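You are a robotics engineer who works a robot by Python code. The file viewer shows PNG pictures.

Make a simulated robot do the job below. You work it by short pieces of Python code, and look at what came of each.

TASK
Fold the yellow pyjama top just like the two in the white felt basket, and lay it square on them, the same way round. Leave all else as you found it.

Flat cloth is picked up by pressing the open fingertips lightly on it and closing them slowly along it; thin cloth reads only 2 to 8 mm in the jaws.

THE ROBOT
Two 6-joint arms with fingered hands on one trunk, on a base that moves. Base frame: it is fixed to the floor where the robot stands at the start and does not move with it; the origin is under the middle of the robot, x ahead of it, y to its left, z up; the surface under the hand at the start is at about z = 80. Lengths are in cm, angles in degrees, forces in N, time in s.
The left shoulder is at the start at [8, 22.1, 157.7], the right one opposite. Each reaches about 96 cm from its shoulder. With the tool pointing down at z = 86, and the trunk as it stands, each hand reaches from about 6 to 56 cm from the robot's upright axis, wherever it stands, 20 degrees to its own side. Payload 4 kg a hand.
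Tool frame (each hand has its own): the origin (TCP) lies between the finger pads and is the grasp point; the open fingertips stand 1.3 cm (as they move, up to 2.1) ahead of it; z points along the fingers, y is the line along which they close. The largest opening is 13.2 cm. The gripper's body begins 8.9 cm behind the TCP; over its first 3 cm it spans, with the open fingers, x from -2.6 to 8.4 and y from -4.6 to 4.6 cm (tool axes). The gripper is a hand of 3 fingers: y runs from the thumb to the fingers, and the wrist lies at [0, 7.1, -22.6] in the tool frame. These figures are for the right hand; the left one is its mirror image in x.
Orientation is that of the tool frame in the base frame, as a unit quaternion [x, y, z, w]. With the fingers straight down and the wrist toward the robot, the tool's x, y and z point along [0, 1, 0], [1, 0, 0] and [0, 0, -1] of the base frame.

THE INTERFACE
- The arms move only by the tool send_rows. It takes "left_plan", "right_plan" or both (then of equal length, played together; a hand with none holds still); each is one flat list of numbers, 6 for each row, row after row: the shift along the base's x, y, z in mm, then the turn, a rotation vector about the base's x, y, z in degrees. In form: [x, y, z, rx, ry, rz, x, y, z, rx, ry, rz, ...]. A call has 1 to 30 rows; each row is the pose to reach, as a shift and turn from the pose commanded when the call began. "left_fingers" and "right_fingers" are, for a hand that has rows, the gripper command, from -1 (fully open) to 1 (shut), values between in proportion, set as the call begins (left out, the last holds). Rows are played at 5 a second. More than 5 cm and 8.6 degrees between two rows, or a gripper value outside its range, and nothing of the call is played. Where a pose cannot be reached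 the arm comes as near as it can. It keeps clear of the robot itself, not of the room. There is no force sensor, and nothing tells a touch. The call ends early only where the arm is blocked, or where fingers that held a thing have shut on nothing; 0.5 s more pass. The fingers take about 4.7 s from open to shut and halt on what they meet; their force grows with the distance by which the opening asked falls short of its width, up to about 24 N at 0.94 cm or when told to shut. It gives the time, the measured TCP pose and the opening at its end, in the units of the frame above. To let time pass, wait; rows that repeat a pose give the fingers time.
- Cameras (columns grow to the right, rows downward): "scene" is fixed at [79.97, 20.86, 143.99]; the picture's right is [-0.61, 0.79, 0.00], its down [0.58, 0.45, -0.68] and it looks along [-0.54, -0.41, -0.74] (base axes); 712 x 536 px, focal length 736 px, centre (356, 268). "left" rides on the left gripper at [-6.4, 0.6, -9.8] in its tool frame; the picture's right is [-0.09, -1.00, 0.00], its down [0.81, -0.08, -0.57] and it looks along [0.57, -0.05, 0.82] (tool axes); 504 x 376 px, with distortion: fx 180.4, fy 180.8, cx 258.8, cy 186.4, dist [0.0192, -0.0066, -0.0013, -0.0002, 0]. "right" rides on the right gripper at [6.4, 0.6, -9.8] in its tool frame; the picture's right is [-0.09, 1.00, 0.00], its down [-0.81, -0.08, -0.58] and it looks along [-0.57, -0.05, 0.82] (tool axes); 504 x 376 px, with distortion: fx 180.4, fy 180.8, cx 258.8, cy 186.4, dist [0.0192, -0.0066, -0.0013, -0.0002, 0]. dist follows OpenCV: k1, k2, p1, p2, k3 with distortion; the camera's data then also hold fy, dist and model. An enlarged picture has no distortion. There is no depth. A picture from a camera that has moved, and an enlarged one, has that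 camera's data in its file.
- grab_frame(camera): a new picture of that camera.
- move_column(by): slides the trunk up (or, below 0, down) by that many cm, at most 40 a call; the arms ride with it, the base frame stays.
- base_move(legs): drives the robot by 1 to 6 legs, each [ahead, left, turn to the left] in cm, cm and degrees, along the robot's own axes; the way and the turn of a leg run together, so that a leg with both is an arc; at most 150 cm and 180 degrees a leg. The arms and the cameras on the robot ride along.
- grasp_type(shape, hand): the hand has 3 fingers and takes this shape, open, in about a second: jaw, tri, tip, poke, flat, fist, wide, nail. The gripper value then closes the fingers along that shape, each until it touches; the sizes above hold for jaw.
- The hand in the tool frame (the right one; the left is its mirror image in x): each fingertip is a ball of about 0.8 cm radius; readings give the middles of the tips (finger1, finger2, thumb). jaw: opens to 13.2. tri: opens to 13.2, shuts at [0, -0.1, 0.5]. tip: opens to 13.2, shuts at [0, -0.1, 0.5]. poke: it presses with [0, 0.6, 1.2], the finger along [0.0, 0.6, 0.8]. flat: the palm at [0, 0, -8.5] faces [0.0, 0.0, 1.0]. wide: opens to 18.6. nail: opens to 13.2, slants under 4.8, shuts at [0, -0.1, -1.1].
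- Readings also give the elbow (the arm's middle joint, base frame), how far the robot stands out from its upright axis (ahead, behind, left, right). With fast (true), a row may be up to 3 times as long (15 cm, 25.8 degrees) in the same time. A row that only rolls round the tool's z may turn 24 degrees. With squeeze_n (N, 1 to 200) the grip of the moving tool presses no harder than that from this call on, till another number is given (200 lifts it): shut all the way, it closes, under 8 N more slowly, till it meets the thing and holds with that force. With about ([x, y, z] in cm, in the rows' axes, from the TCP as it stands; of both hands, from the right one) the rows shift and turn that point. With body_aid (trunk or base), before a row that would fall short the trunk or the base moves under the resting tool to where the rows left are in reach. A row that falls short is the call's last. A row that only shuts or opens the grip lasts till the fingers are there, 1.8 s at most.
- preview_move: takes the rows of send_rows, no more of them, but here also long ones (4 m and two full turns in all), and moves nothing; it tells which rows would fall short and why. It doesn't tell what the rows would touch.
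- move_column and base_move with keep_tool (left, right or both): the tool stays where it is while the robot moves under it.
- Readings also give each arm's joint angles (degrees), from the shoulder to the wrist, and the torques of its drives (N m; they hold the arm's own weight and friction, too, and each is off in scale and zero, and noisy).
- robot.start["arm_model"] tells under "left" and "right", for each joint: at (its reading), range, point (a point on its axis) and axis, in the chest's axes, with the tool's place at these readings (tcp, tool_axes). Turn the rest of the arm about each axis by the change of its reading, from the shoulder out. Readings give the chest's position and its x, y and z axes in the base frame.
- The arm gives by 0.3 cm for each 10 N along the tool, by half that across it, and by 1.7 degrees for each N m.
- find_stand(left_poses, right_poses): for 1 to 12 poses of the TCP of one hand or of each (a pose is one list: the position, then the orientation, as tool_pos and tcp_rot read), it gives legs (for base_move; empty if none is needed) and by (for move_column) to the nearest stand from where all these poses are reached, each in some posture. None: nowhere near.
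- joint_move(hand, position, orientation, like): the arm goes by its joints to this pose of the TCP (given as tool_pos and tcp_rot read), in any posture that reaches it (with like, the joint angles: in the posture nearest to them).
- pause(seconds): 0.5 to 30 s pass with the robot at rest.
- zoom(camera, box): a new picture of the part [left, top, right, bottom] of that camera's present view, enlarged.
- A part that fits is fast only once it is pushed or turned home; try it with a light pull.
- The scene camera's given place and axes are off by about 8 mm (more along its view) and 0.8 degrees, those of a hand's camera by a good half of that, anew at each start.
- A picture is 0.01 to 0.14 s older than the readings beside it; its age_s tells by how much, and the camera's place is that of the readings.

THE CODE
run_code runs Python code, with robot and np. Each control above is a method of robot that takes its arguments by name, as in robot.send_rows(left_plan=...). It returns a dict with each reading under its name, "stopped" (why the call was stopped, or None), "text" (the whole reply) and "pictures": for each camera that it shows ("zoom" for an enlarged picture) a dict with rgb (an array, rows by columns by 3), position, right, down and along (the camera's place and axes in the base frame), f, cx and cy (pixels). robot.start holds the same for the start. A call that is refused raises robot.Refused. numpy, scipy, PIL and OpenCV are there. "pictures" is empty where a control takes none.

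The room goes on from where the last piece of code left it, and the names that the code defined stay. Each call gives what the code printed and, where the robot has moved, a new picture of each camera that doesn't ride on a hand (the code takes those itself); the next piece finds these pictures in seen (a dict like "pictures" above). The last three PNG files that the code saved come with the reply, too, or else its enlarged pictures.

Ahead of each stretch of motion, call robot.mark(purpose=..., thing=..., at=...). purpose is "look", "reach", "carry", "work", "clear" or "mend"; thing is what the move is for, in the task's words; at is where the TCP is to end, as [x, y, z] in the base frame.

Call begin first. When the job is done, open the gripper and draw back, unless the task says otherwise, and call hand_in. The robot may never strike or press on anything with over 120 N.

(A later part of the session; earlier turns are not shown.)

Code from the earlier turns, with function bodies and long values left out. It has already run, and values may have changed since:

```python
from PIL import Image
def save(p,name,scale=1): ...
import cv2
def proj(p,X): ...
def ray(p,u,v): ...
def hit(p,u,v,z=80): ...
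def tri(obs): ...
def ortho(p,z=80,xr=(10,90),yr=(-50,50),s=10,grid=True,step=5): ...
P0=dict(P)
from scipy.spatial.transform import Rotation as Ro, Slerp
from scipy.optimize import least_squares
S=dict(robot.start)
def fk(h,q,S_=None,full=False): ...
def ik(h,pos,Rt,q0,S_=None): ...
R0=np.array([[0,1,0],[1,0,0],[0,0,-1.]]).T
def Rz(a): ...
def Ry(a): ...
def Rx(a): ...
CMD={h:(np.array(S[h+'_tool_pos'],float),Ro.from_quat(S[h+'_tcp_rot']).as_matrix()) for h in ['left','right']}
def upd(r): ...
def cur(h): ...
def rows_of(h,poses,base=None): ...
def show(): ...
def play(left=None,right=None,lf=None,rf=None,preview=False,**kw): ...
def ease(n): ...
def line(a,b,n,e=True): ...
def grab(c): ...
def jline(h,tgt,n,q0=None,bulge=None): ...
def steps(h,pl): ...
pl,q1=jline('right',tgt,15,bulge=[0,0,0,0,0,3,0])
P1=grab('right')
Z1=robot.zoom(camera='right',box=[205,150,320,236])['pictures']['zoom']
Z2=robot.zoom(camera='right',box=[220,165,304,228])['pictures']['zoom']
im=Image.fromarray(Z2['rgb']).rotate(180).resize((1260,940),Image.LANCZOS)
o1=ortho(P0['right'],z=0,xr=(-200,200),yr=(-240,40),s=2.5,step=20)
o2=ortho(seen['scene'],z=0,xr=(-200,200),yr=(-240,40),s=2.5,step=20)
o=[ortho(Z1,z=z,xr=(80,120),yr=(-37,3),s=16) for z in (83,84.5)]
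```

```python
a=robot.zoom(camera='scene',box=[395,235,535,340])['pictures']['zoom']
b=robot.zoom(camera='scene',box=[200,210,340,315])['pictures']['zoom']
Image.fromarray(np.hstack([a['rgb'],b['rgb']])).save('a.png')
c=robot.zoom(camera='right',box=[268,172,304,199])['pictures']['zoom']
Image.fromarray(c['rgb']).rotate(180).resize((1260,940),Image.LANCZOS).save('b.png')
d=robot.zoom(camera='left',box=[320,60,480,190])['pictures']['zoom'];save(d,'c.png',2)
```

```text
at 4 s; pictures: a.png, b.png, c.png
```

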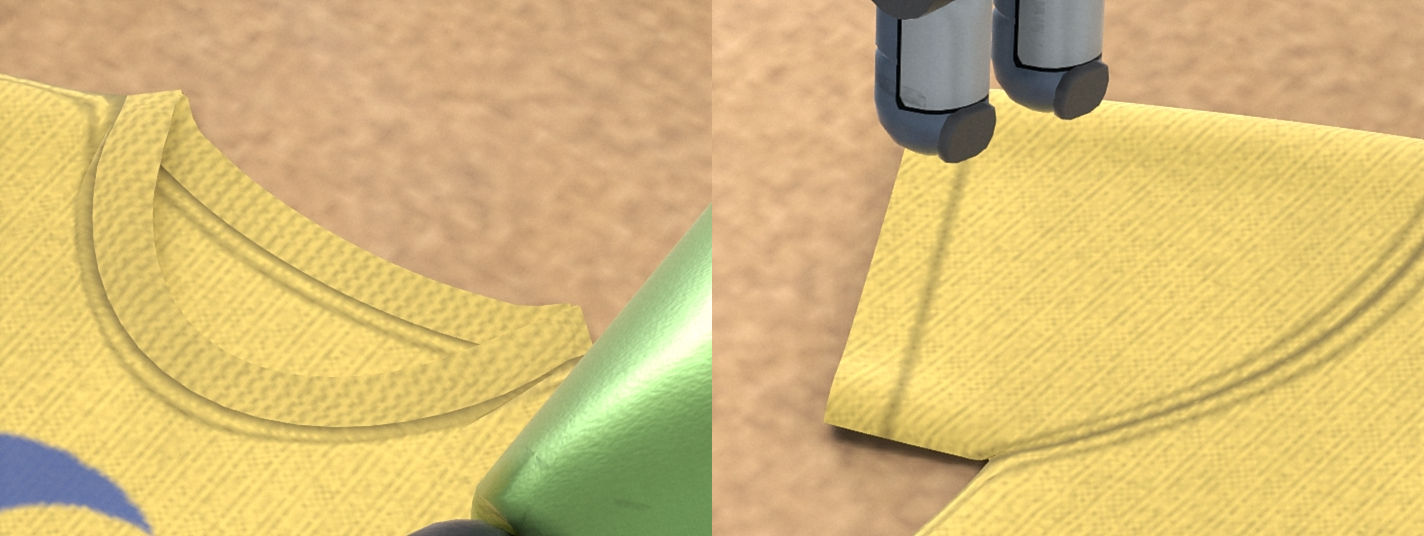

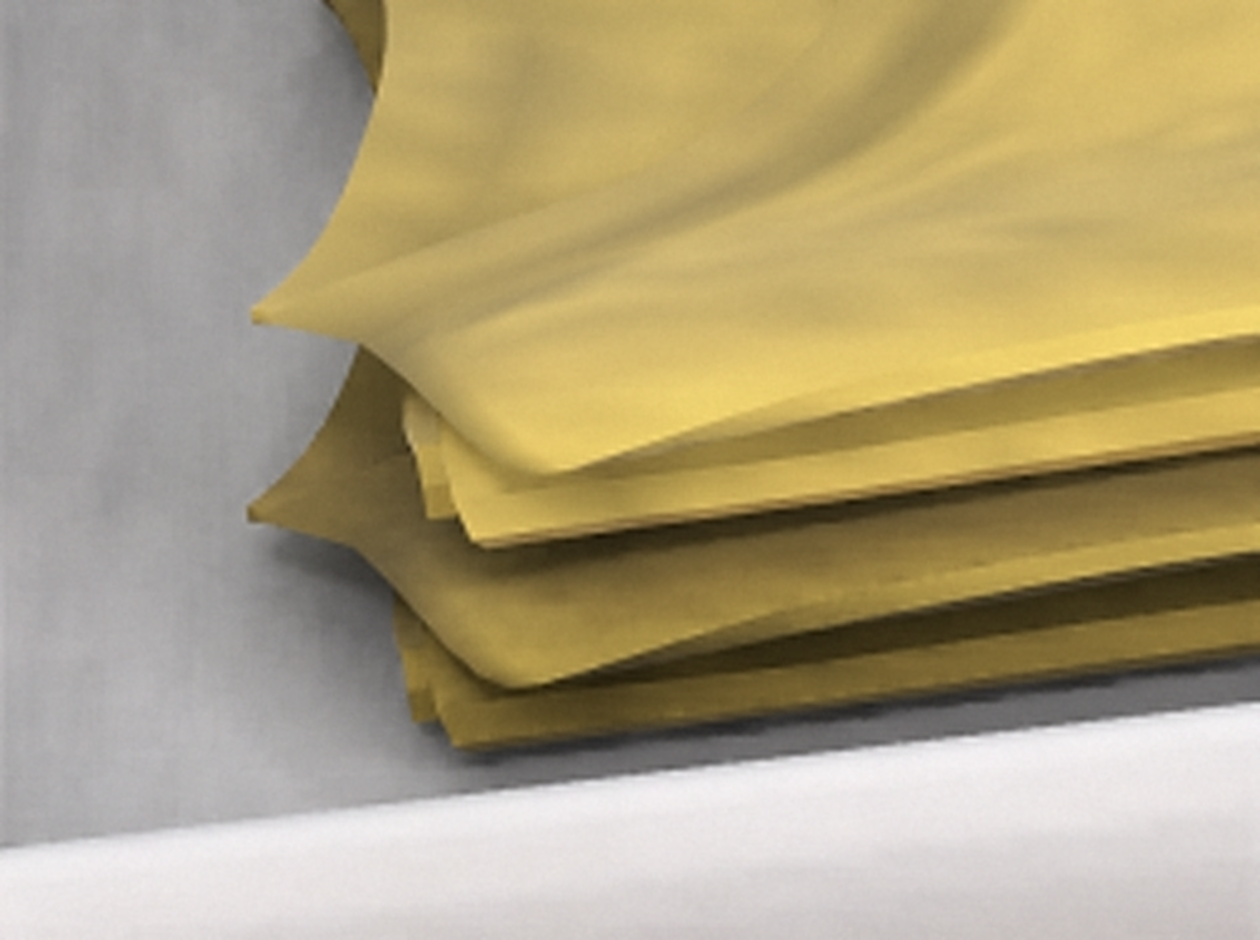

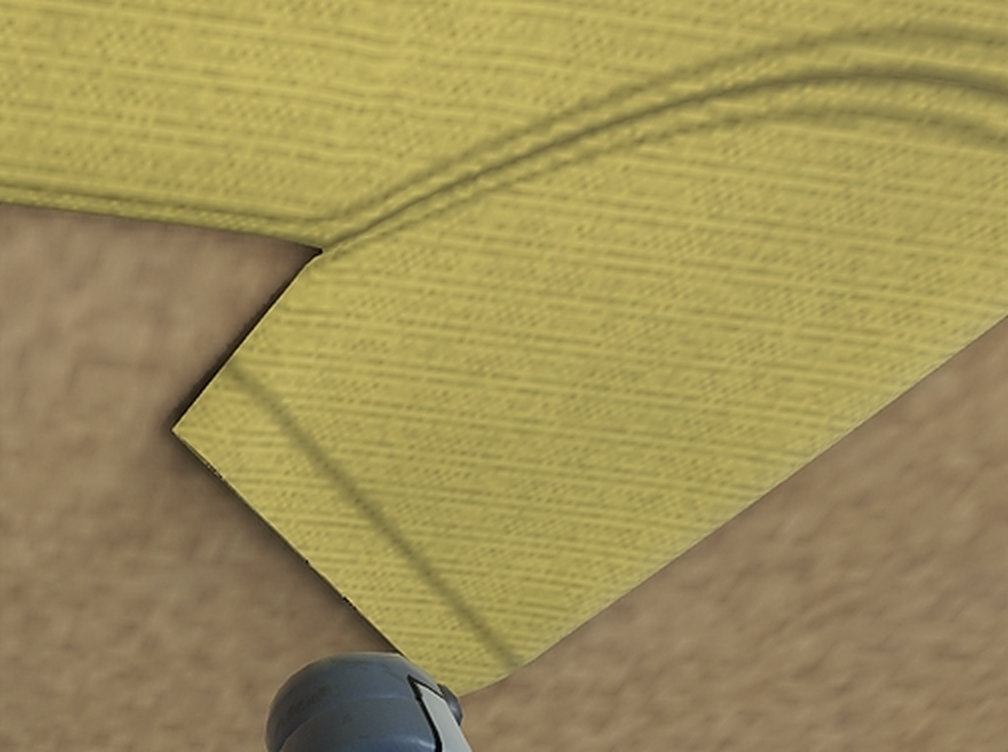

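```python
def sync():
    for h in ['left','right']: CMD[h]=cur(h)
robot.mark(purpose='reach',thing='yellow pyjama top',at=[30,-50,108])
r=robot.base_move(legs=[[-24,0,0],[0,-36,0]]);upd(r);sync();show();print(r['text'][-300:])
P2=grab('right');P2l=grab('left');save(P2,'r.png',2);save(P2l,'l.png',2)
```

```text
left [ 31.52 -17.49  91.98] cmd [ 31.52 -17.49  91.98] roterr 0.0 w 13.18 q [-5.0, 31.6, 0.0, 42.7, 3.5, -114.0, 5.3] tq [-0.68, 19.55, 0.11, 4.75, 0.12, -0.51, 0.03]
right [ 29.89 -48.78 108.16] cmd [ 29.89 -48.78 108.16] roterr 0.0 w 13.18 q [-21.7, 6.2, 0.0, 104.9, -45.5, -106.1, -74.0] tq [0.52, 10.61, 0.22, 6.43, -0.51, 0.24, 0.07]
t 8.0 stopped None base [-24.44, -35.3, 0.2] chest [-23.69, -34.97, 157.65]
-0.51, 0.24, 0.07]
right_elbow: [-8.7, -54.5, 120.8]
trunk travel left (down, up): [-82.9, 1.1]
robot x, y, heading: [-24.44, -35.3, 0.2]
stands out: [69.0, 29.0, 30.0, 31.0]
chest position: [-23.69, -34.97, 157.65]
chest axes: [[1.0, 0.0054, -0.0026], [-0.0054, 1.0, -0.0024], [0.0025, 0.0024, 1.0]]
at 8 s; pictures: scene, r.png, l.png
```

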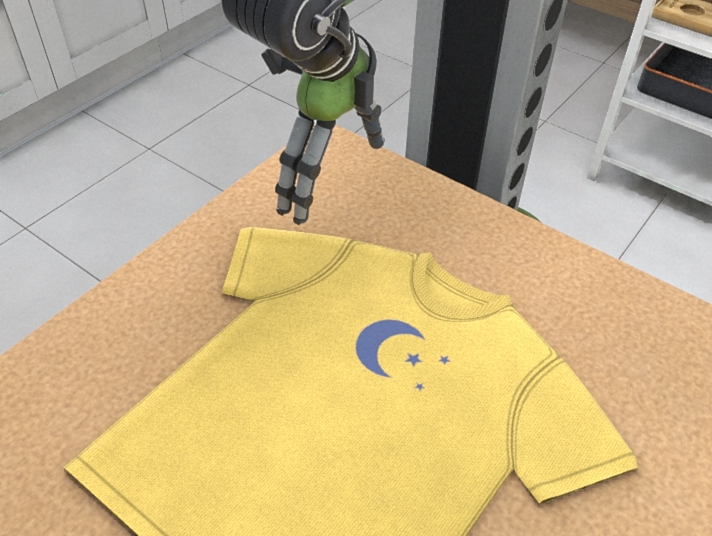

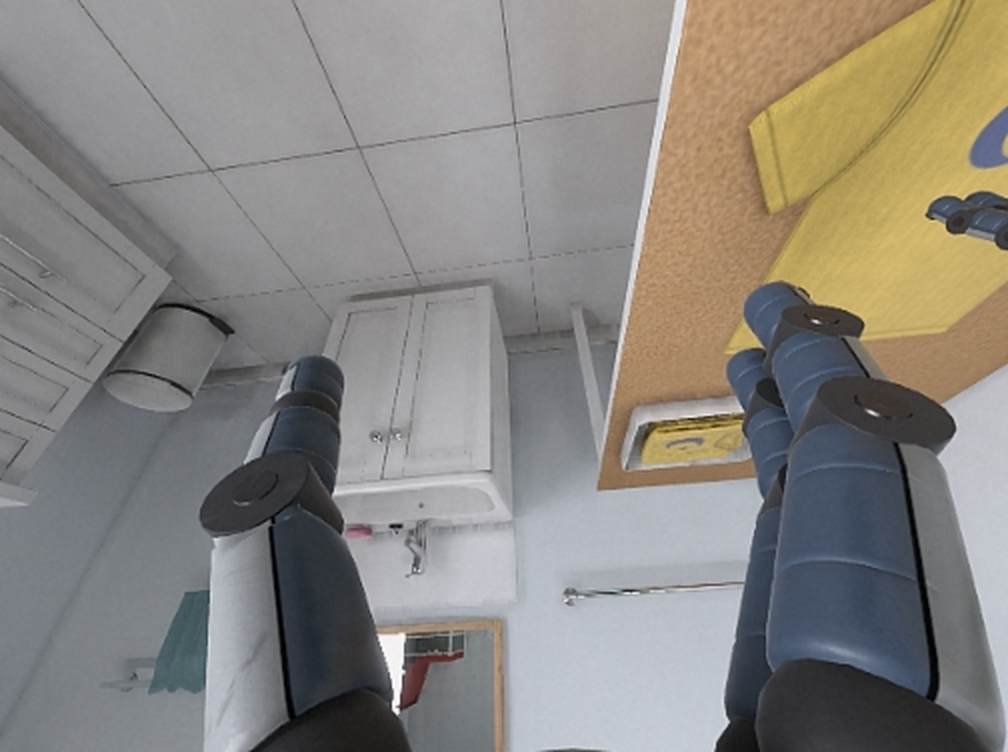

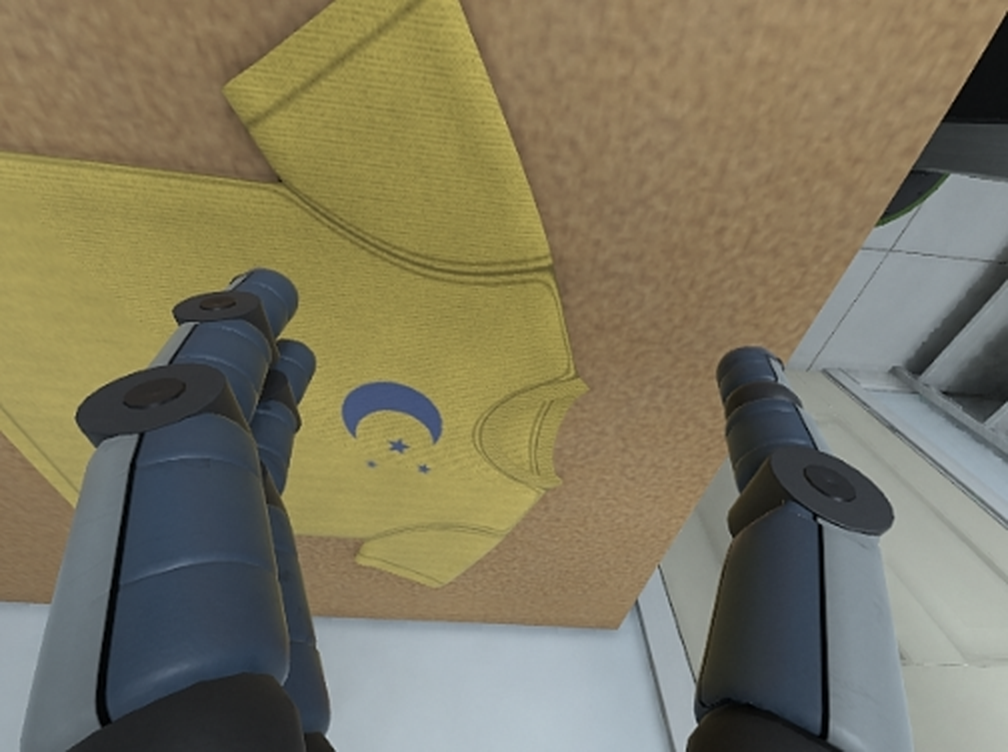

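```python
SC0=grab('scene')
def mosaic(cam,n=2):
    W,H=(712,536) if cam=='scene' else (504,376)
    out=[]
    for i in range(n):
        for j in range(n):
            out.append(robot.zoom(camera=cam,box=[int(i*W/n),int(j*H/n),int((i+1)*W/n),int((j+1)*H/n)])['pictures']['zoom'])
    return out
def tablemask(im):
    hsv=cv2.cvtColor(cv2.GaussianBlur(im,(5,5),0),cv2.COLOR_RGB2HSV)
    return ((hsv[...,0]>=7)&(hsv[...,0]<=19)&(hsv[...,1]>60)&(hsv[...,2]>50)).astype(np.uint8)
def hp(im,s1=1.5,s2=8):
    g=cv2.cvtColor(im,cv2.COLOR_RGB2GRAY).astype(np.float32)
    return cv2.GaussianBlur(g,(0,0),s1)-cv2.GaussianBlur(g,(0,0),s2)
def match(pa,pb,z=80,xr=(10,100),yr=(-38,38),s=10,w=30,srch=28,thr=.5):
    A=ortho(pa,z,xr,yr,s,False);B=ortho(pb,z,xr,yr,s,False)
    ma=cv2.erode(tablemask(A),np.ones((15,15)));mb=cv2.erode(tablemask(B),np.ones((15,15)))
    a=hp(A)*ma;b=hp(B)*mb;out=[]
    for r in range(w+srch,A.shape[0]-w-srch,40):
        for c in range(w+srch,A.shape[1]-w-srch,40):
            if ma[r-w:r+w,c-w:c+w].mean()<.9 or mb[r-w:r+w,c-w:c+w].mean()<.6: continue
            m=cv2.matchTemplate(b[r-w-srch:r+w+srch,c-w-srch:c+w+srch],a[r-w:r+w,c-w:c+w],cv2.TM_CCOEFF_NORMED)
            _,v,_,(j,i)=cv2.minMaxLoc(m)
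            if v<thr or i in(0,2*srch) or j in(0,2*srch):continue
            di=.5*(m[i-1,j]-m[i+1,j])/(m[i-1,j]-2*v+m[i+1,j]);dj=.5*(m[i,j-1]-m[i,j+1])/(m[i,j-1]-2*v+m[i,j+1])
            Xa=np.array([xr[1]-r/s,yr[1]-c/s,z]);Xb=np.array([xr[1]-(r+i+di-srch)/s,yr[1]-(c+j+dj-srch)/s,z])
            out.append((proj(pa,Xa),proj(pb,Xb),v,Xa,Xb))
    return out
VIEWS=[('scene',SC0),('left',P0['left']),('right',P0['right']),('right',P1),('right',P2),('left',P2l)]
M={}
for i in range(len(VIEWS)):
    for j in range(i+1,len(VIEWS)):
        m=match(VIEWS[i][1],VIEWS[j][1]);M[i,j]=m
        if m: print(i,j,len(m),np.median([x[4]-x[3] for x in m],0),np.std([x[4]-x[3] for x in m],0))
Image.fromarray(ortho(SC0,80.6,(15,80),(-38,32),14)).save('a.png')
Image.fromarray(ortho(P2l,80.6,(15,80),(-38,32),14)).save('b.png')
```

```text
0 1 2 [-1.4   1.66  0.  ] [0.09 0.02 0.  ]
0 2 10 [0.21 1.2  0.  ] [0.1  0.09 0.  ]
0 3 8 [0.14 1.76 0.  ] [0.05 0.04 0.  ]
0 4 11 [0.05 2.   0.  ] [0.06 0.07 0.  ]
0 5 28 [-0.75  1.6   0.  ] [0.14 0.34 0.  ]
1 3 7 [-0.3   0.59  0.  ] [0.08 0.12 0.  ]
1 4 2 [ 0.68 -0.01  0.  ] [1.3  0.55 0.  ]
1 5 11 [0.74 0.33 0.  ] [0.65 0.18 0.  ]
2 3 10 [-0.16  0.48  0.  ] [0.01 0.02 0.  ]
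2 4 15 [-0.16  0.79  0.  ] [0.05 0.04 0.  ]
2 5 1 [-0.08  0.16  0.  ] [0. 0. 0.]
3 4 25 [-0.08  0.29  0.  ] [0.06 0.13 0.  ]
at 8 s; pictures: a.png, b.png
```

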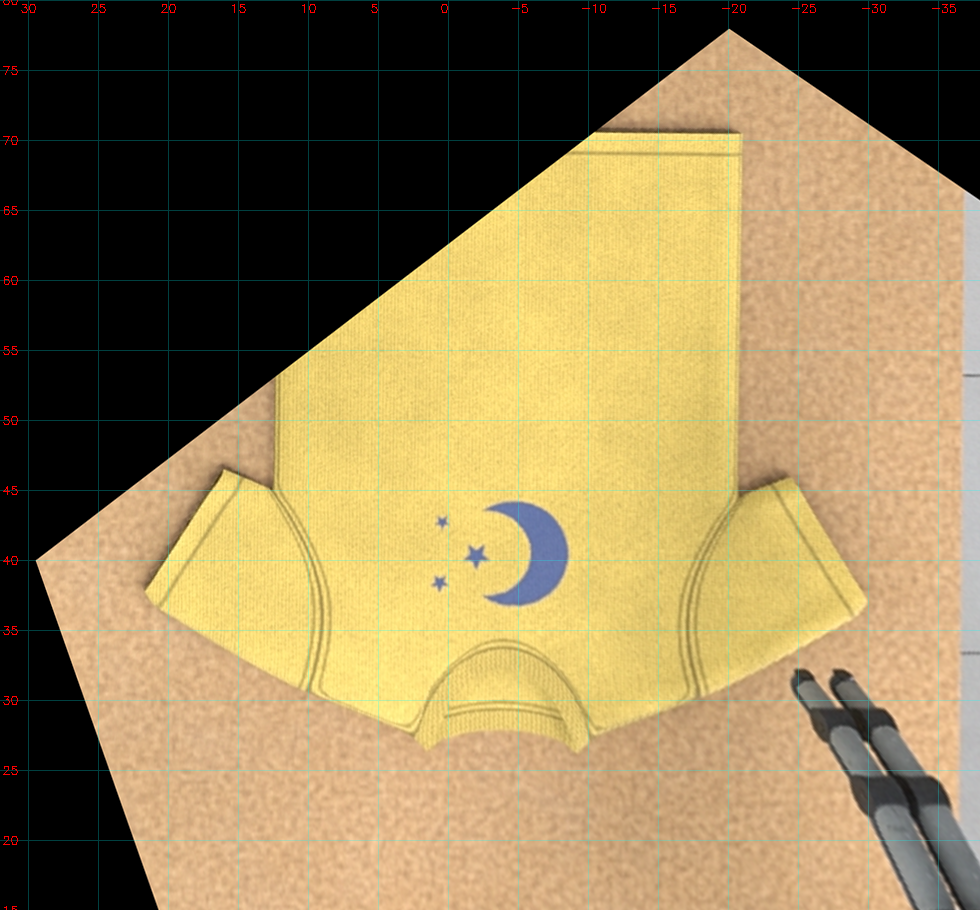

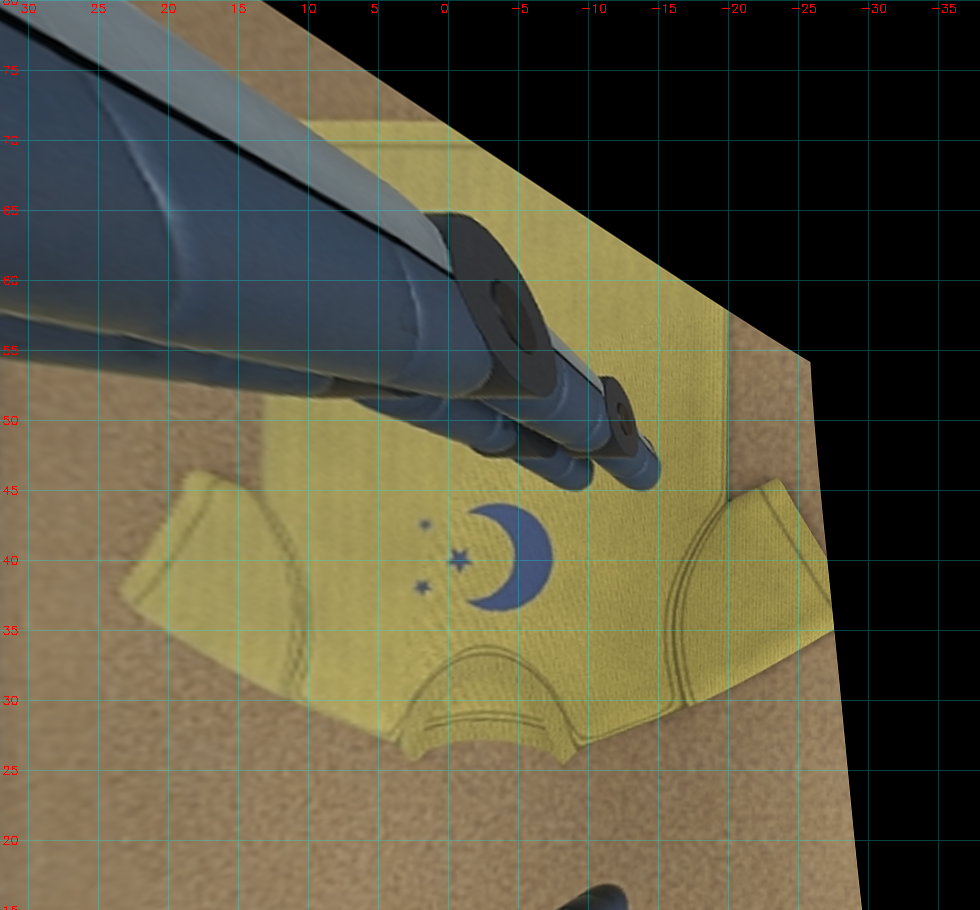

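```python
Z3=robot.zoom(camera='right',box=[305,190,389,253])['pictures']['zoom']
Image.fromarray(Z3['rgb']).rotate(180).resize((1260,940),Image.LANCZOS).save('a.png')
def vstand(x,y,hd,dz=0):
    R=Rz(hd)
    return {'chest position':list(np.array([x,y,157.65+dz])+R@np.array([.65,0,0])),'chest axes':(R@np.array(robot.start['chest axes']).T).T.tolist()}
Q0={h:np.array(robot.start[h+'_joint angles']) for h in ['left','right']}
def RS(yaw=0,pitch=0,roll=0,hd=90):
    # pitch>0: fingers point forward; roll>0: fingers point to robot's left
    return Rz(hd)@Ry(-pitch)@Rx(roll)@Rz(yaw)@R0
for ys,dz in [(-50,0),(-52,0),(-52,-8),(-52,-15),(-50,-8)]:
    V=vstand(52,ys,90,dz);print(ys,dz)
    for h,pos,pit in [('left',(31,6,82),0),('right',(69,6,82),0),('left',(31,8,119),40),('right',(69,8,119),40),('left',(31,-22,83),50),('left',(36,13,82),0),('left',(36,13,82),15),('right',(69,4,82),0)]:
        q,e=ik(h,np.array(pos),RS(0,pit),Q0[h],V);print('  ',h,pos,pit,q,round(e,2))
```

```text
-50 0
   left (31, 6, 82) 0 [ -1.16  39.24   0.    12.1    0.75 -85.3    0.87] 3.0
   right (69, 6, 82) 0 [ -5.32  39.31   0.    12.12   3.39 -85.04   3.98] 3.12
   left (31, 8, 119) 40 [  -1.59    5.31    0.    119.78   -0.08 -115.      1.55] 3.91
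   right (69, 8, 119) 40 [  -7.24    5.8     0.    119.23   -0.34 -115.      7.08] 3.89
   left (31, -22, 83) 50 [ -8.86 -36.17   0.    92.24  -2.12 -46.2   10.19] 0.0
   left (36, 13, 82) 0 [ -5.72  41.73   0.    12.1    3.66 -80.42   4.2 ] 6.81
   left (36, 13, 82) 15 [ -6.25  40.09   0.    12.1    2.78 -71.01   4.8 ] 3.41
   right (69, 4, 82) 0 [ -5.51  38.56   0.    12.12   3.52 -86.25   4.13] 2.12
-52 0
   left (31, 6, 82) 0 [ -1.12  39.97   0.    12.1    0.72 -84.04   0.83] 4.02
   right (69, 6, 82) 0 [ -5.14  40.03   0.    12.12   3.28 -83.79   3.83] 4.14
   left (31, 8, 119) 40 [  -1.51    8.61    0.    115.95   -0.07 -115.      1.48] 3.72
   right (69, 8, 119) 40 [  -6.89    9.08    0.    115.39   -0.31 -115.      6.77] 3.69
   left (31, -22, 83) 50 [ -6.94 -33.8    0.    91.51  -1.62 -47.79   7.91] 0.0
   left (36, 13, 82) 0 [ -5.55  42.34   0.    12.11   3.55 -79.09   4.06] 7.9
   left (36, 13, 82) 15 [ -6.04  40.69   0.    12.1    2.7  -69.73   4.58] 4.54
   right (69, 4, 82) 0 [ -5.32  39.31   0.    12.12   3.39 -85.04   3.98] 3.12
-52 -8
   left (31, 6, 82) 0 [ -1.11  45.75   0.    12.1    0.72 -97.09   0.94] 0.35
   right (69, 6, 82) 0 [ -5.09  45.81   0.    12.12   3.29 -96.81   4.33] 0.47
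   left (31, 8, 119) 40 [  -1.54    9.08    0.    124.25   -0.15 -115.      1.45] 7.08
   right (69, 8, 119) 40 [  -7.01    9.55    0.    123.7    -0.65 -115.      6.63] 7.05
   left (31, -22, 83) 50 [ -6.93 -40.42   0.   109.53  -1.4  -59.18   7.54] 0.0
   left (36, 13, 82) 0 [ -5.5   48.08   0.    12.1    3.53 -91.12   4.55] 4.3
   left (36, 13, 82) 15 [ -6.03  46.86   0.    12.1    2.57 -82.64   5.14] 0.61
   right (69, 4, 82) 0 [  -5.28   36.48    0.     29.85    3.52 -106.17    5.03] 0.0
-52 -15
   left (31, 6, 82) 0 [  -1.12   41.3     0.     31.25    0.8  -115.      1.2 ] 1.85
   right (69, 6, 82) 0 [  -5.11   41.03    0.     31.99    3.63 -115.      5.49] 1.69
   left (31, 8, 119) 40 [  -1.56   10.92    0.    129.89   -0.24 -115.      1.4 ] 9.94
   right (69, 8, 119) 40 [  -7.13   11.39    0.    129.32   -1.05 -115.      6.41] 9.91
   left (31, -22, 83) 50 [ -6.93 -44.6    0.   123.37  -1.29 -68.83   7.29] 0.0
   left (36, 13, 82) 0 [  -5.47   53.23    0.     12.1     3.6  -101.56    5.02] 1.68
   left (36, 13, 82) 15 [  -6.03   35.5     0.     46.17    2.65 -106.52    6.22] 0.0
   right (69, 4, 82) 0 [  -5.3    41.34    0.     29.55    3.77 -115.      5.69] 2.97
-50 -8
   left (31, 6, 82) 0 [  -1.15   35.56    0.     31.55    0.78 -107.1     1.11] 0.0
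   right (69, 6, 82) 0 [  -5.28   36.48    0.     29.85    3.52 -106.17    5.03] 0.0
   left (31, 8, 119) 40 [  -1.61    5.75    0.    128.12   -0.16 -115.      1.51] 7.27
   right (69, 8, 119) 40 [  -7.36    6.24    0.    127.56   -0.7  -115.      6.91] 7.25
   left (31, -22, 83) 50 [ -8.86 -43.1    0.   110.25  -1.82 -57.28   9.71] 0.0
   left (36, 13, 82) 0 [ -5.66  47.49   0.    12.1    3.64 -92.76   4.73] 3.2
   left (36, 13, 82) 15 [ -6.24  38.33   0.    28.45   2.64 -91.64   5.73] 0.0
   right (69, 4, 82) 0 [  -5.47   29.78    0.     41.73    3.77 -111.34    5.57] 0.0
at 8 s; pictures: a.png
```

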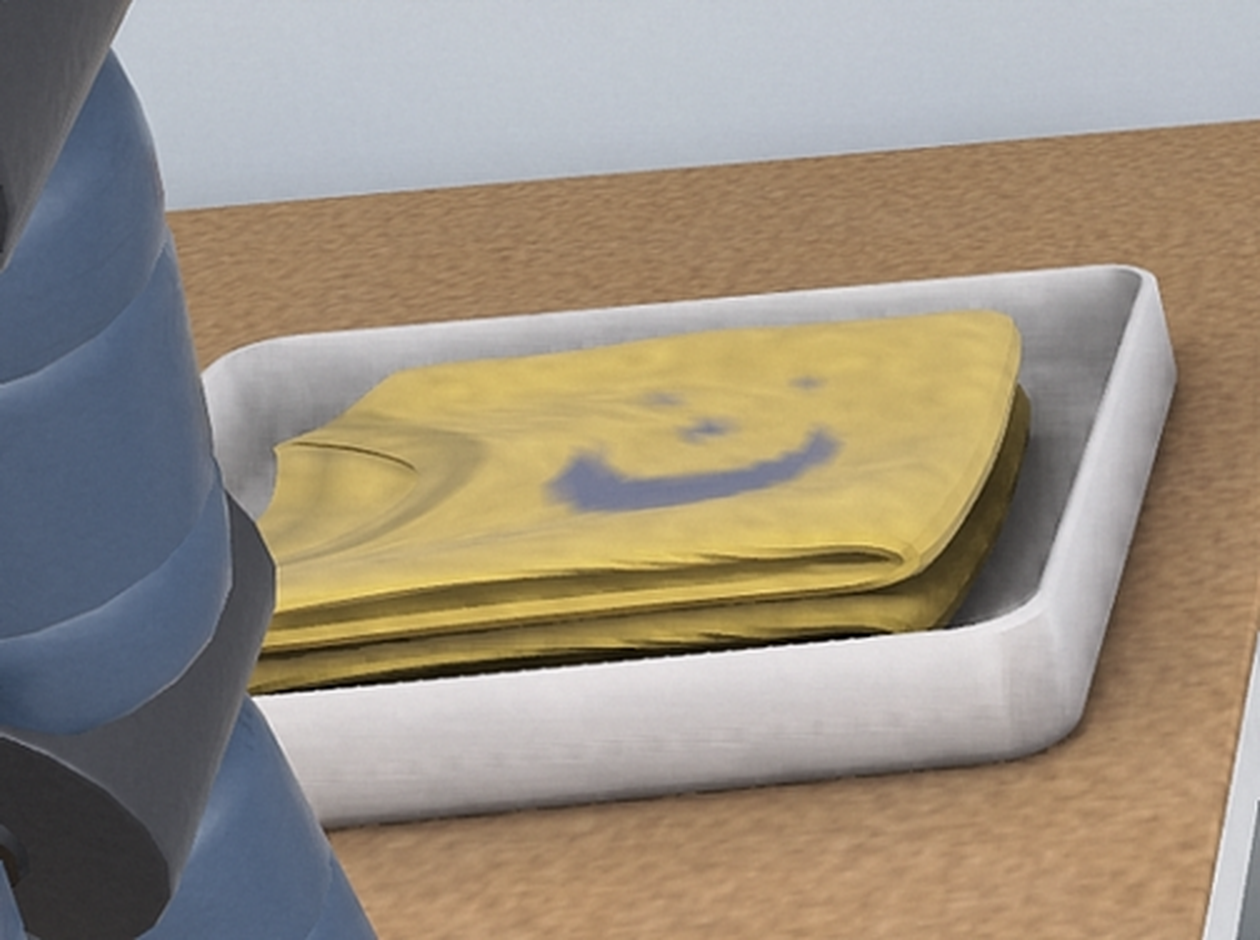

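```python
def vline(p,uv,off):
    o,d=ray(p,*uv);n=np.array([-d[1],d[0]]);n/=np.linalg.norm(n);return n,n@(o[:2]-off)
for a,b in [((528,100),(410,100)),((566,100),(432,100))]:
    n1,c1=vline(SC0,a,np.array([-.16,-.02]));n2,c2=vline(SC0,b,np.array([-24.44,-35.3]))
    print(np.linalg.solve([n1,n2],[c1,c2]))
def leg_to(x,y,hd):
    x0,y0,h0=S['robot x, y, heading'];d=Rz(-h0)[:2,:2]@np.array([x-x0,y-y0]);th=np.radians(hd-h0)
    if abs(th)>1e-4:
        V=np.array([[np.sin(th),-(1-np.cos(th))],[1-np.cos(th),np.sin(th)]])/th;d=np.linalg.solve(V,d)
    return [float(round(d[0],2)),float(round(d[1],2)),float(round(hd-h0,2))]
lg=leg_to(28,-77,90);print(lg)
robot.mark(purpose='reach',thing='yellow pyjama top',at=[42,-23,108])
r=robot.base_move(legs=[lg]);upd(r);sync();show()
P3=grab('right');P3l=grab('left');save(P3,'r.png',2);save(P3l,'l.png',2)
```

```text
[ -4.85 -13.51]
[-4.28 -7.91]
[8.3, -73.92, 89.8]
left [ 11.25 -21.81  92.01] cmd [ 11.25 -21.81  92.01] roterr 0.0 w 13.18 q [-5.0, 31.5, 0.0, 42.7, 3.5, -114.1, 5.2] tq [-0.18, 19.04, 0.14, 4.9, 0.07, -0.55, 0.03]
right [ 42.56 -23.24 108.14] cmd [ 42.56 -23.24 108.14] roterr 0.0 w 13.18 q [-21.7, 6.2, 0.0, 104.9, -45.5, -106.1, -74.0] tq [-0.05, 10.43, 0.26, 6.21, -0.5, 0.27, 0.07]
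t 12.4 stopped None base [29.41, -77.63, 90.5] chest [29.17, -76.9, 157.65]
at 12 s; pictures: scene, r.png, l.png
```

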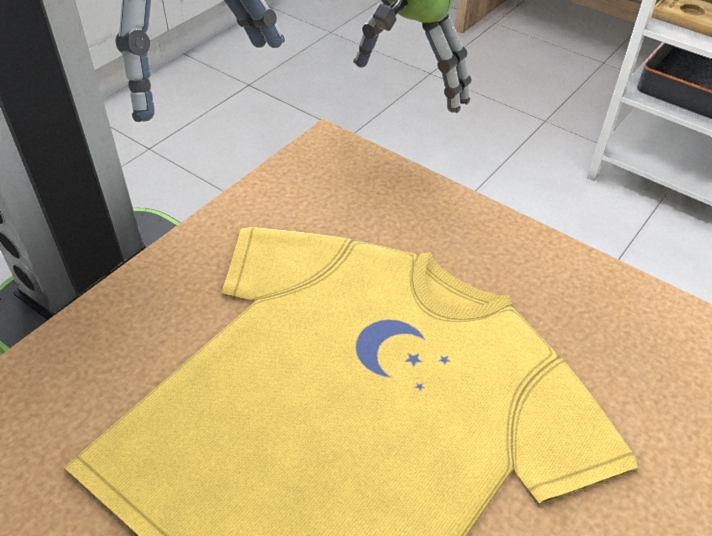

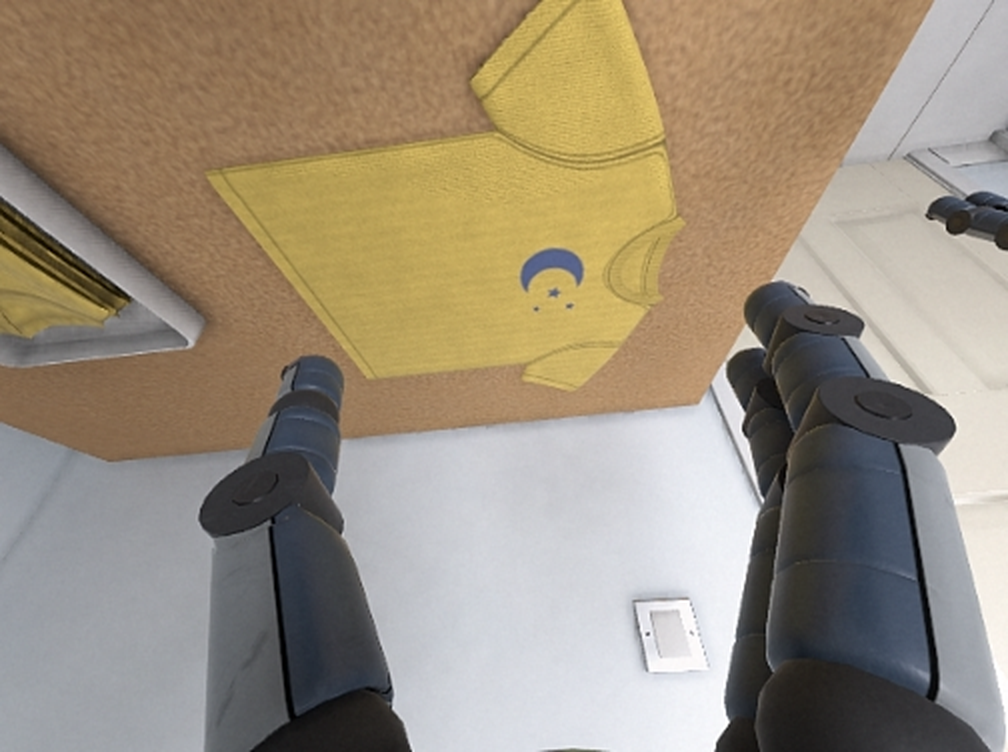

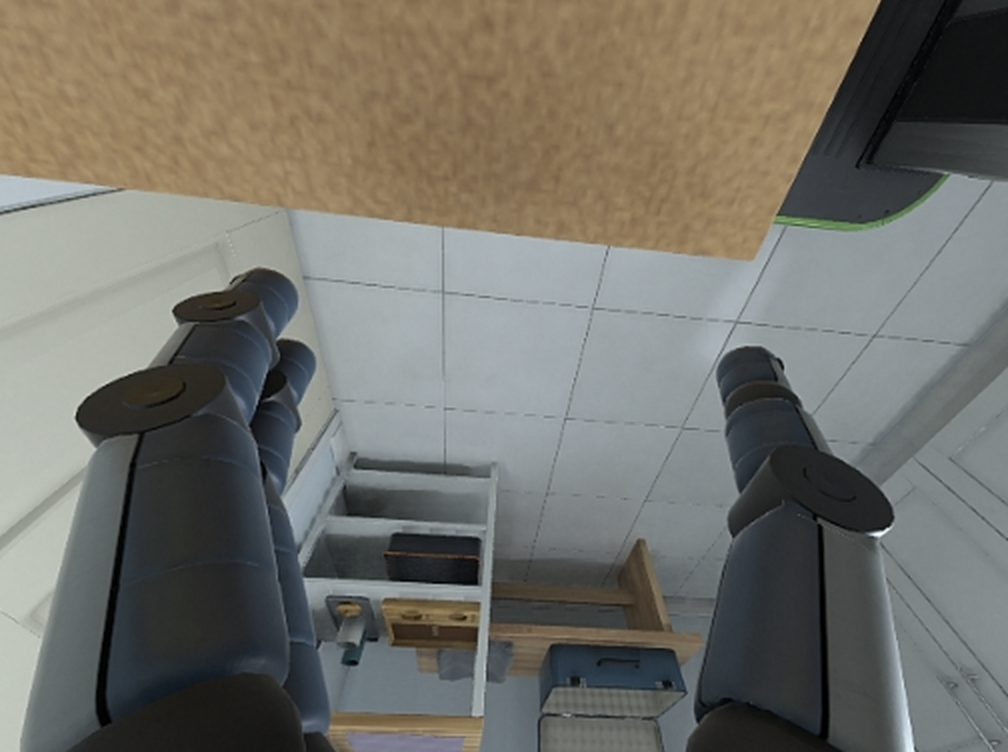

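```python
def corr(p,d,cam=None):
    # d: 3 shift (cm, in the given camera's axes), 3 rot (deg)
    A=np.array([p['right'],p['down'],p['along']],float).T
    U,_,Vt=np.linalg.svd(A);A=U@Vt
    B=A if cam is None else cam
    q=dict(p);q['position']=np.array(p['position'],float)+B@d[:3]
    A2=Ro.from_rotvec(B@np.radians(d[3:])).as_matrix()@A
    q['right'],q['down'],q['along']=A2.T;return q
def addview(c,p,**kw):
    VIEWS.append((c,p));j=len(VIEWS)-1
    for i in range(j):
        m=match(VIEWS[i][1],p,**kw);M[i,j]=m
    print('view',j,[len(M[i,j]) for i in range(j)])
addview('right',P3);addview('left',P3l)
def hits(p,uv,z):
    uv=np.asarray(uv,float)
    if p.get('dist') is not None:
        K=np.array([[p['f'],0,p['cx']],[0,p.get('fy',p['f']),p['cy']],[0,0,1]])
        n=cv2.undistortPoints(uv.reshape(-1,1,2),K,np.array(p['dist'])).reshape(-1,2)
    else:n=(uv-[p['cx'],p['cy']])/p['f']
    d=n[:,:1]*p['right']+n[:,1:]*p['down']+p['along'];o=np.asarray(p['position'])
    return o+d*((z-o[2])/d[:,2:])
CAL={}
def bundle():
    ci={'scene':0,'left':1,'right':2};nv=len(VIEWS)
    def cams(x): return [corr(corr(p,x[1+6*ci[c]:7+6*ci[c]]),x[19+6*k:25+6*k]) for k,(c,p) in enumerate(VIEWS)]
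    def f(x):
        C=cams(x);res=[]
        for (i,j),m in M.items():
            if len(m)<3:continue
            a=hits(C[i],[k[0] for k in m],x[0]);b=hits(C[j],[k[1] for k in m],x[0])
            res.append(((a-b)[:,:2]/.06).ravel())
        res=np.concatenate(res);res=res/np.sqrt(np.sqrt(1+res**2/4))
        return np.r_[res,x[1:7]/np.array([.6,.6,1,.5,.5,.5]),x[7:19]/.3,x[19:]/np.tile([.07,.07,.07,.07,.07,.07],nv)]
    x0=np.zeros(19+6*nv);x0[0]=80
    r=least_squares(f,x0);x=r.x
    sd=np.sqrt(np.diag(np.linalg.inv(r.jac.T@r.jac)))
    print('table z %.2f +- %.2f'%(x[0],sd[0]),'rms',np.sqrt(np.mean(r.fun**2)))
    for c in ci: CAL[c]=x[1+6*ci[c]:7+6*ci[c]];print(c,CAL[c],sd[1+6*ci[c]:7+6*ci[c]])
    print(x[19:].reshape(-1,6))
    return x[0]
TZ=bundle()
def cal(c,p,full=None):
    B=None
    if full is not None:
        B=np.array([full['right'],full['down'],full['along']],float).T
    return corr(p,CAL[c],B)
Image.fromarray(ortho(cal('right',P3),TZ+.6,(15,80),(-38,32),14)).save('a.png')
Image.fromarray(ortho(cal('scene',SC0),TZ+.6,(15,80),(-38,32),14)).save('b.png')
```

```text
view 6 [26, 19, 5, 36, 9, 38]
view 7 [2, 0, 1, 0, 0, 0, 0]
table z 80.39 +- 0.19 rms 0.5130735478471675
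scene [ 0.25  0.47 -0.87  0.27  0.71 -0.47] [0.22 0.17 0.18 0.08 0.15 0.1 ]
left [ 0.08  0.11  0.25 -0.13  0.09 -0.3 ] [0.08 0.11 0.17 0.08 0.08 0.09]
right [-0.43 -0.04 -0.16 -0.02  0.    0.38] [0.05 0.14 0.13 0.05 0.08 0.07]
[[ 0.    0.01 -0.    0.01  0.01 -0.01]
 [-0.02 -0.02  0.02 -0.    0.01  0.  ]
 [-0.04 -0.02 -0.    0.   -0.03 -0.04]
 [-0.04  0.02  0.02 -0.   -0.03  0.02]
 [ 0.04  0.01  0.02  0.03 -0.   -0.  ]
 [ 0.03  0.03 -0.01 -0.01 -0.01 -0.02]
 [ 0.01 -0.01 -0.05 -0.03  0.07  0.04]
 [ 0.    0.    0.    0.    0.    0.  ]]
at 12 s; pictures: a.png, b.png
```

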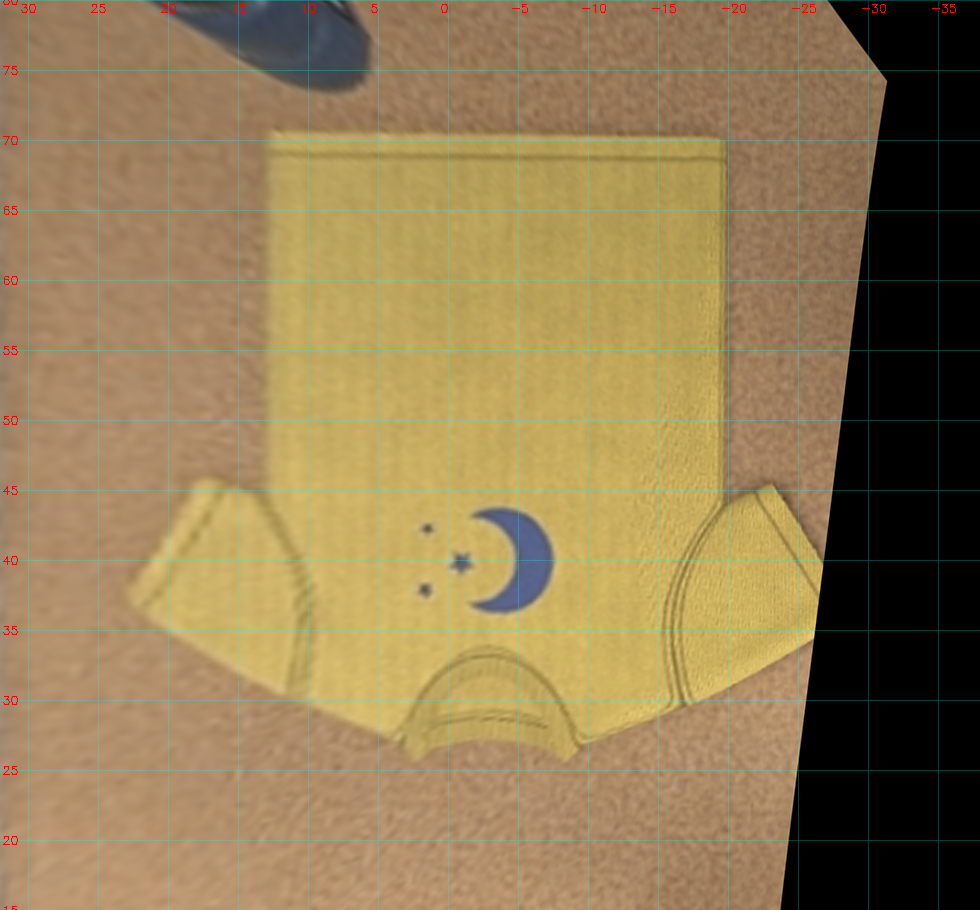

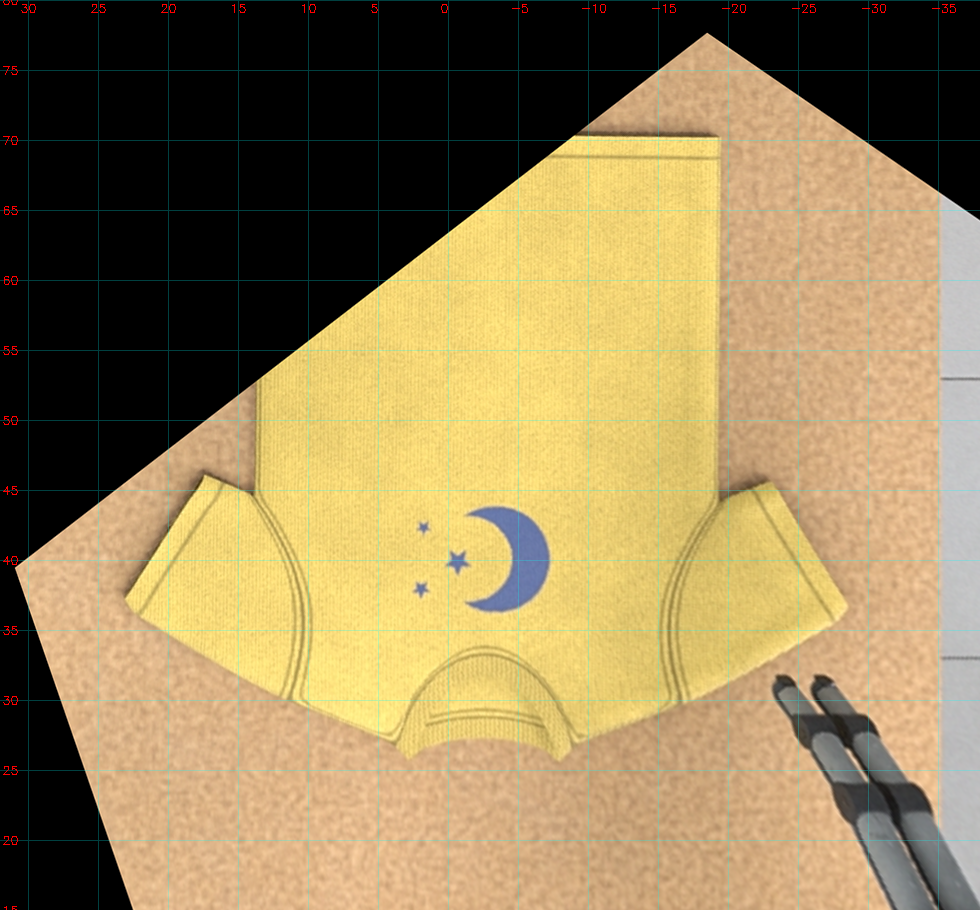

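```python
cz=lambda X,Y:(503.5-X/2.5,375.5-Y/2.5)
z2=cal('right',Z2,P1);z3=cal('right',Z3,P2)
for n,a,b in [('collar tip far',(120,342),(273,444)),('shoulder far',(228,232),(397,373)),('star',(697,322),(706,429)),('s1',(603,276),(660,399)),('s2',(780,255),(806,383)),('fold far',(960,155),(1005,315)),('loop near',(1120,522),(903,560))]:
    print(n,tri([(z2,*cz(*a)),(z3,*cz(*b))]))
Z4=robot.zoom(camera='right',box=[0,80,126,190])['pictures']['zoom']
Image.fromarray(Z4['rgb']).rotate(180).resize((1260,940),Image.LANCZOS).save('a.png')
V=vstand(50,-47,90,-5)
for h,pos,pit in [('left',(31,6,82),0),('right',(68,6,82),0),('left',(31,8,119),55),('left',(31,8,100),30),('left',(31,-23,83),50),('left',(31,-23,83),20),('left',(36,13,82),0),('left',(36,12,82),0),('left',(36,13,82),10),('right',(69,4,82),0)]:
    q,e=ik(h,np.array(pos),RS(0,pit),Q0[h],V);print('  ',h,pos,pit,q,round(e,2))
```

```text
collar tip far (array([102.61,  -6.12,  84.14]), [0.1, 0.1])
shoulder far (array([106.4 ,  -8.74,  84.75]), [0.01, 0.01])
star (array([ 99.82, -19.7 ,  84.51]), [0.05, 0.05])
s1 (array([102.35, -17.76,  84.62]), [0.03, 0.03])
s2 (array([102.42, -22.1 ,  84.67]), [0.05, 0.05])
fold far (array([106.6 , -27.44,  84.77]), [0.03, 0.03])
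loop near (array([ 89.98, -27.2 ,  84.18]), [0.01, 0.01])
   left (31, 6, 82) 0 [  -3.42   31.21    0.     33.6     2.28 -104.74    3.2 ] 0.0
   right (68, 6, 82) 0 [  -4.48   31.44    0.     33.17    2.97 -104.5     4.18] 0.0
   left (31, 8, 119) 55 [  -5.5     0.46    0.    133.31   -1.7  -115.      4.49] 1.47
   left (31, 8, 100) 30 [  -4.29    5.13    0.    102.42    0.79 -115.      4.61] 1.0
   left (31, -23, 83) 50 [-45.06 -44.23   0.   104.55  -8.79 -53.53  49.87] 0.0
   left (31, -23, 83) 20 [-11.88 -32.59   0.   107.78   4.05 -94.78  11.52] 0.0
   left (36, 13, 82) 0 [ -7.88  44.43   0.    12.1    5.04 -90.07   6.33] 2.99
   left (36, 12, 82) 0 [ -8.01  44.1    0.    12.1    5.13 -90.8    6.45] 2.47
   left (36, 13, 82) 10 [ -8.41  43.63   0.    12.1    4.21 -84.41   6.9 ] 0.54
   right (69, 4, 82) 0 [  -3.52   25.28    0.     43.69    2.39 -108.89    3.47] 0.0
at 12 s; pictures: a.png
```

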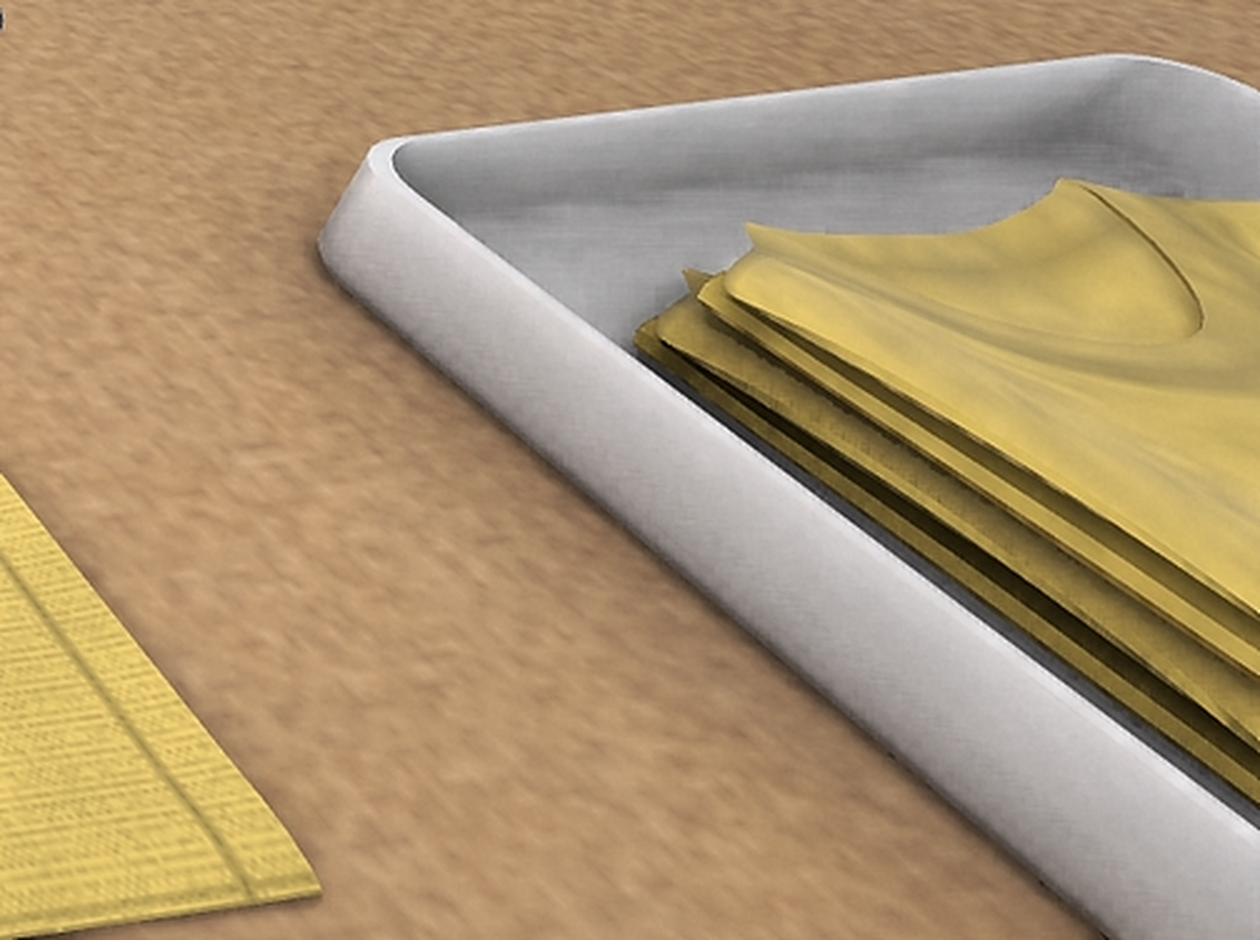

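```python
x0,y0,h0=S['robot x, y, heading']
l1=leg_to(48,-68,90)
l2=[22.0,-1.5,0.0]
print(l1,l2)
robot.mark(purpose='reach',thing='yellow pyjama top',at=[32,10,87])
r=robot.base_move(legs=[l1,l2]);upd(r);sync();show()
P4=grab('right');P4l=grab('left')
r=robot.move_column(by=-5);upd(r);sync();show()
P5=grab('right');P5l=grab('left');save(P5,'r.png',2);save(P5l,'l.png',2)
```

```text
[9.55, -18.63, -0.5] [22.0, -1.5, 0.0]
left [31.6  10.1  92.07] cmd [31.6  10.1  92.07] roterr 0.0 w 13.18 q [-5.0, 31.5, 0.0, 42.7, 3.5, -114.1, 5.3] tq [0.13, 19.43, 0.12, 5.05, 0.02, -0.49, 0.01]
right [ 62.9    8.33 108.16] cmd [ 62.9    8.33 108.16] roterr 0.0 w 13.18 q [-21.7, 6.1, 0.0, 104.9, -45.5, -106.1, -74.0] tq [0.83, 11.11, 0.21, 6.38, -0.31, 0.36, 0.09]
t 16.5 stopped None base [48.97, -45.55, 90.1] chest [49.03, -45.21, 157.65]
left [31.62 10.16 87.11] cmd [31.62 10.16 87.11] roterr 0.0 w 13.18 q [-5.0, 31.5, 0.0, 42.9, 3.5, -114.1, 5.3] tq [0.03, 19.33, 0.04, 4.93, -0.01, -0.51, 0.02]
right [ 62.92   8.42 103.18] cmd [ 62.92   8.42 103.18] roterr 0.0 w 13.18 q [-21.7, 6.2, 0.0, 104.9, -45.5, -106.1, -74.0] tq [0.27, 10.46, -0.08, 6.53, -0.34, 0.32, 0.11]
t 17.9 stopped None base [48.97, -45.55, 90.1] chest [49.04, -45.13, 152.69]
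at 18 s; pictures: scene, r.png, l.png
```

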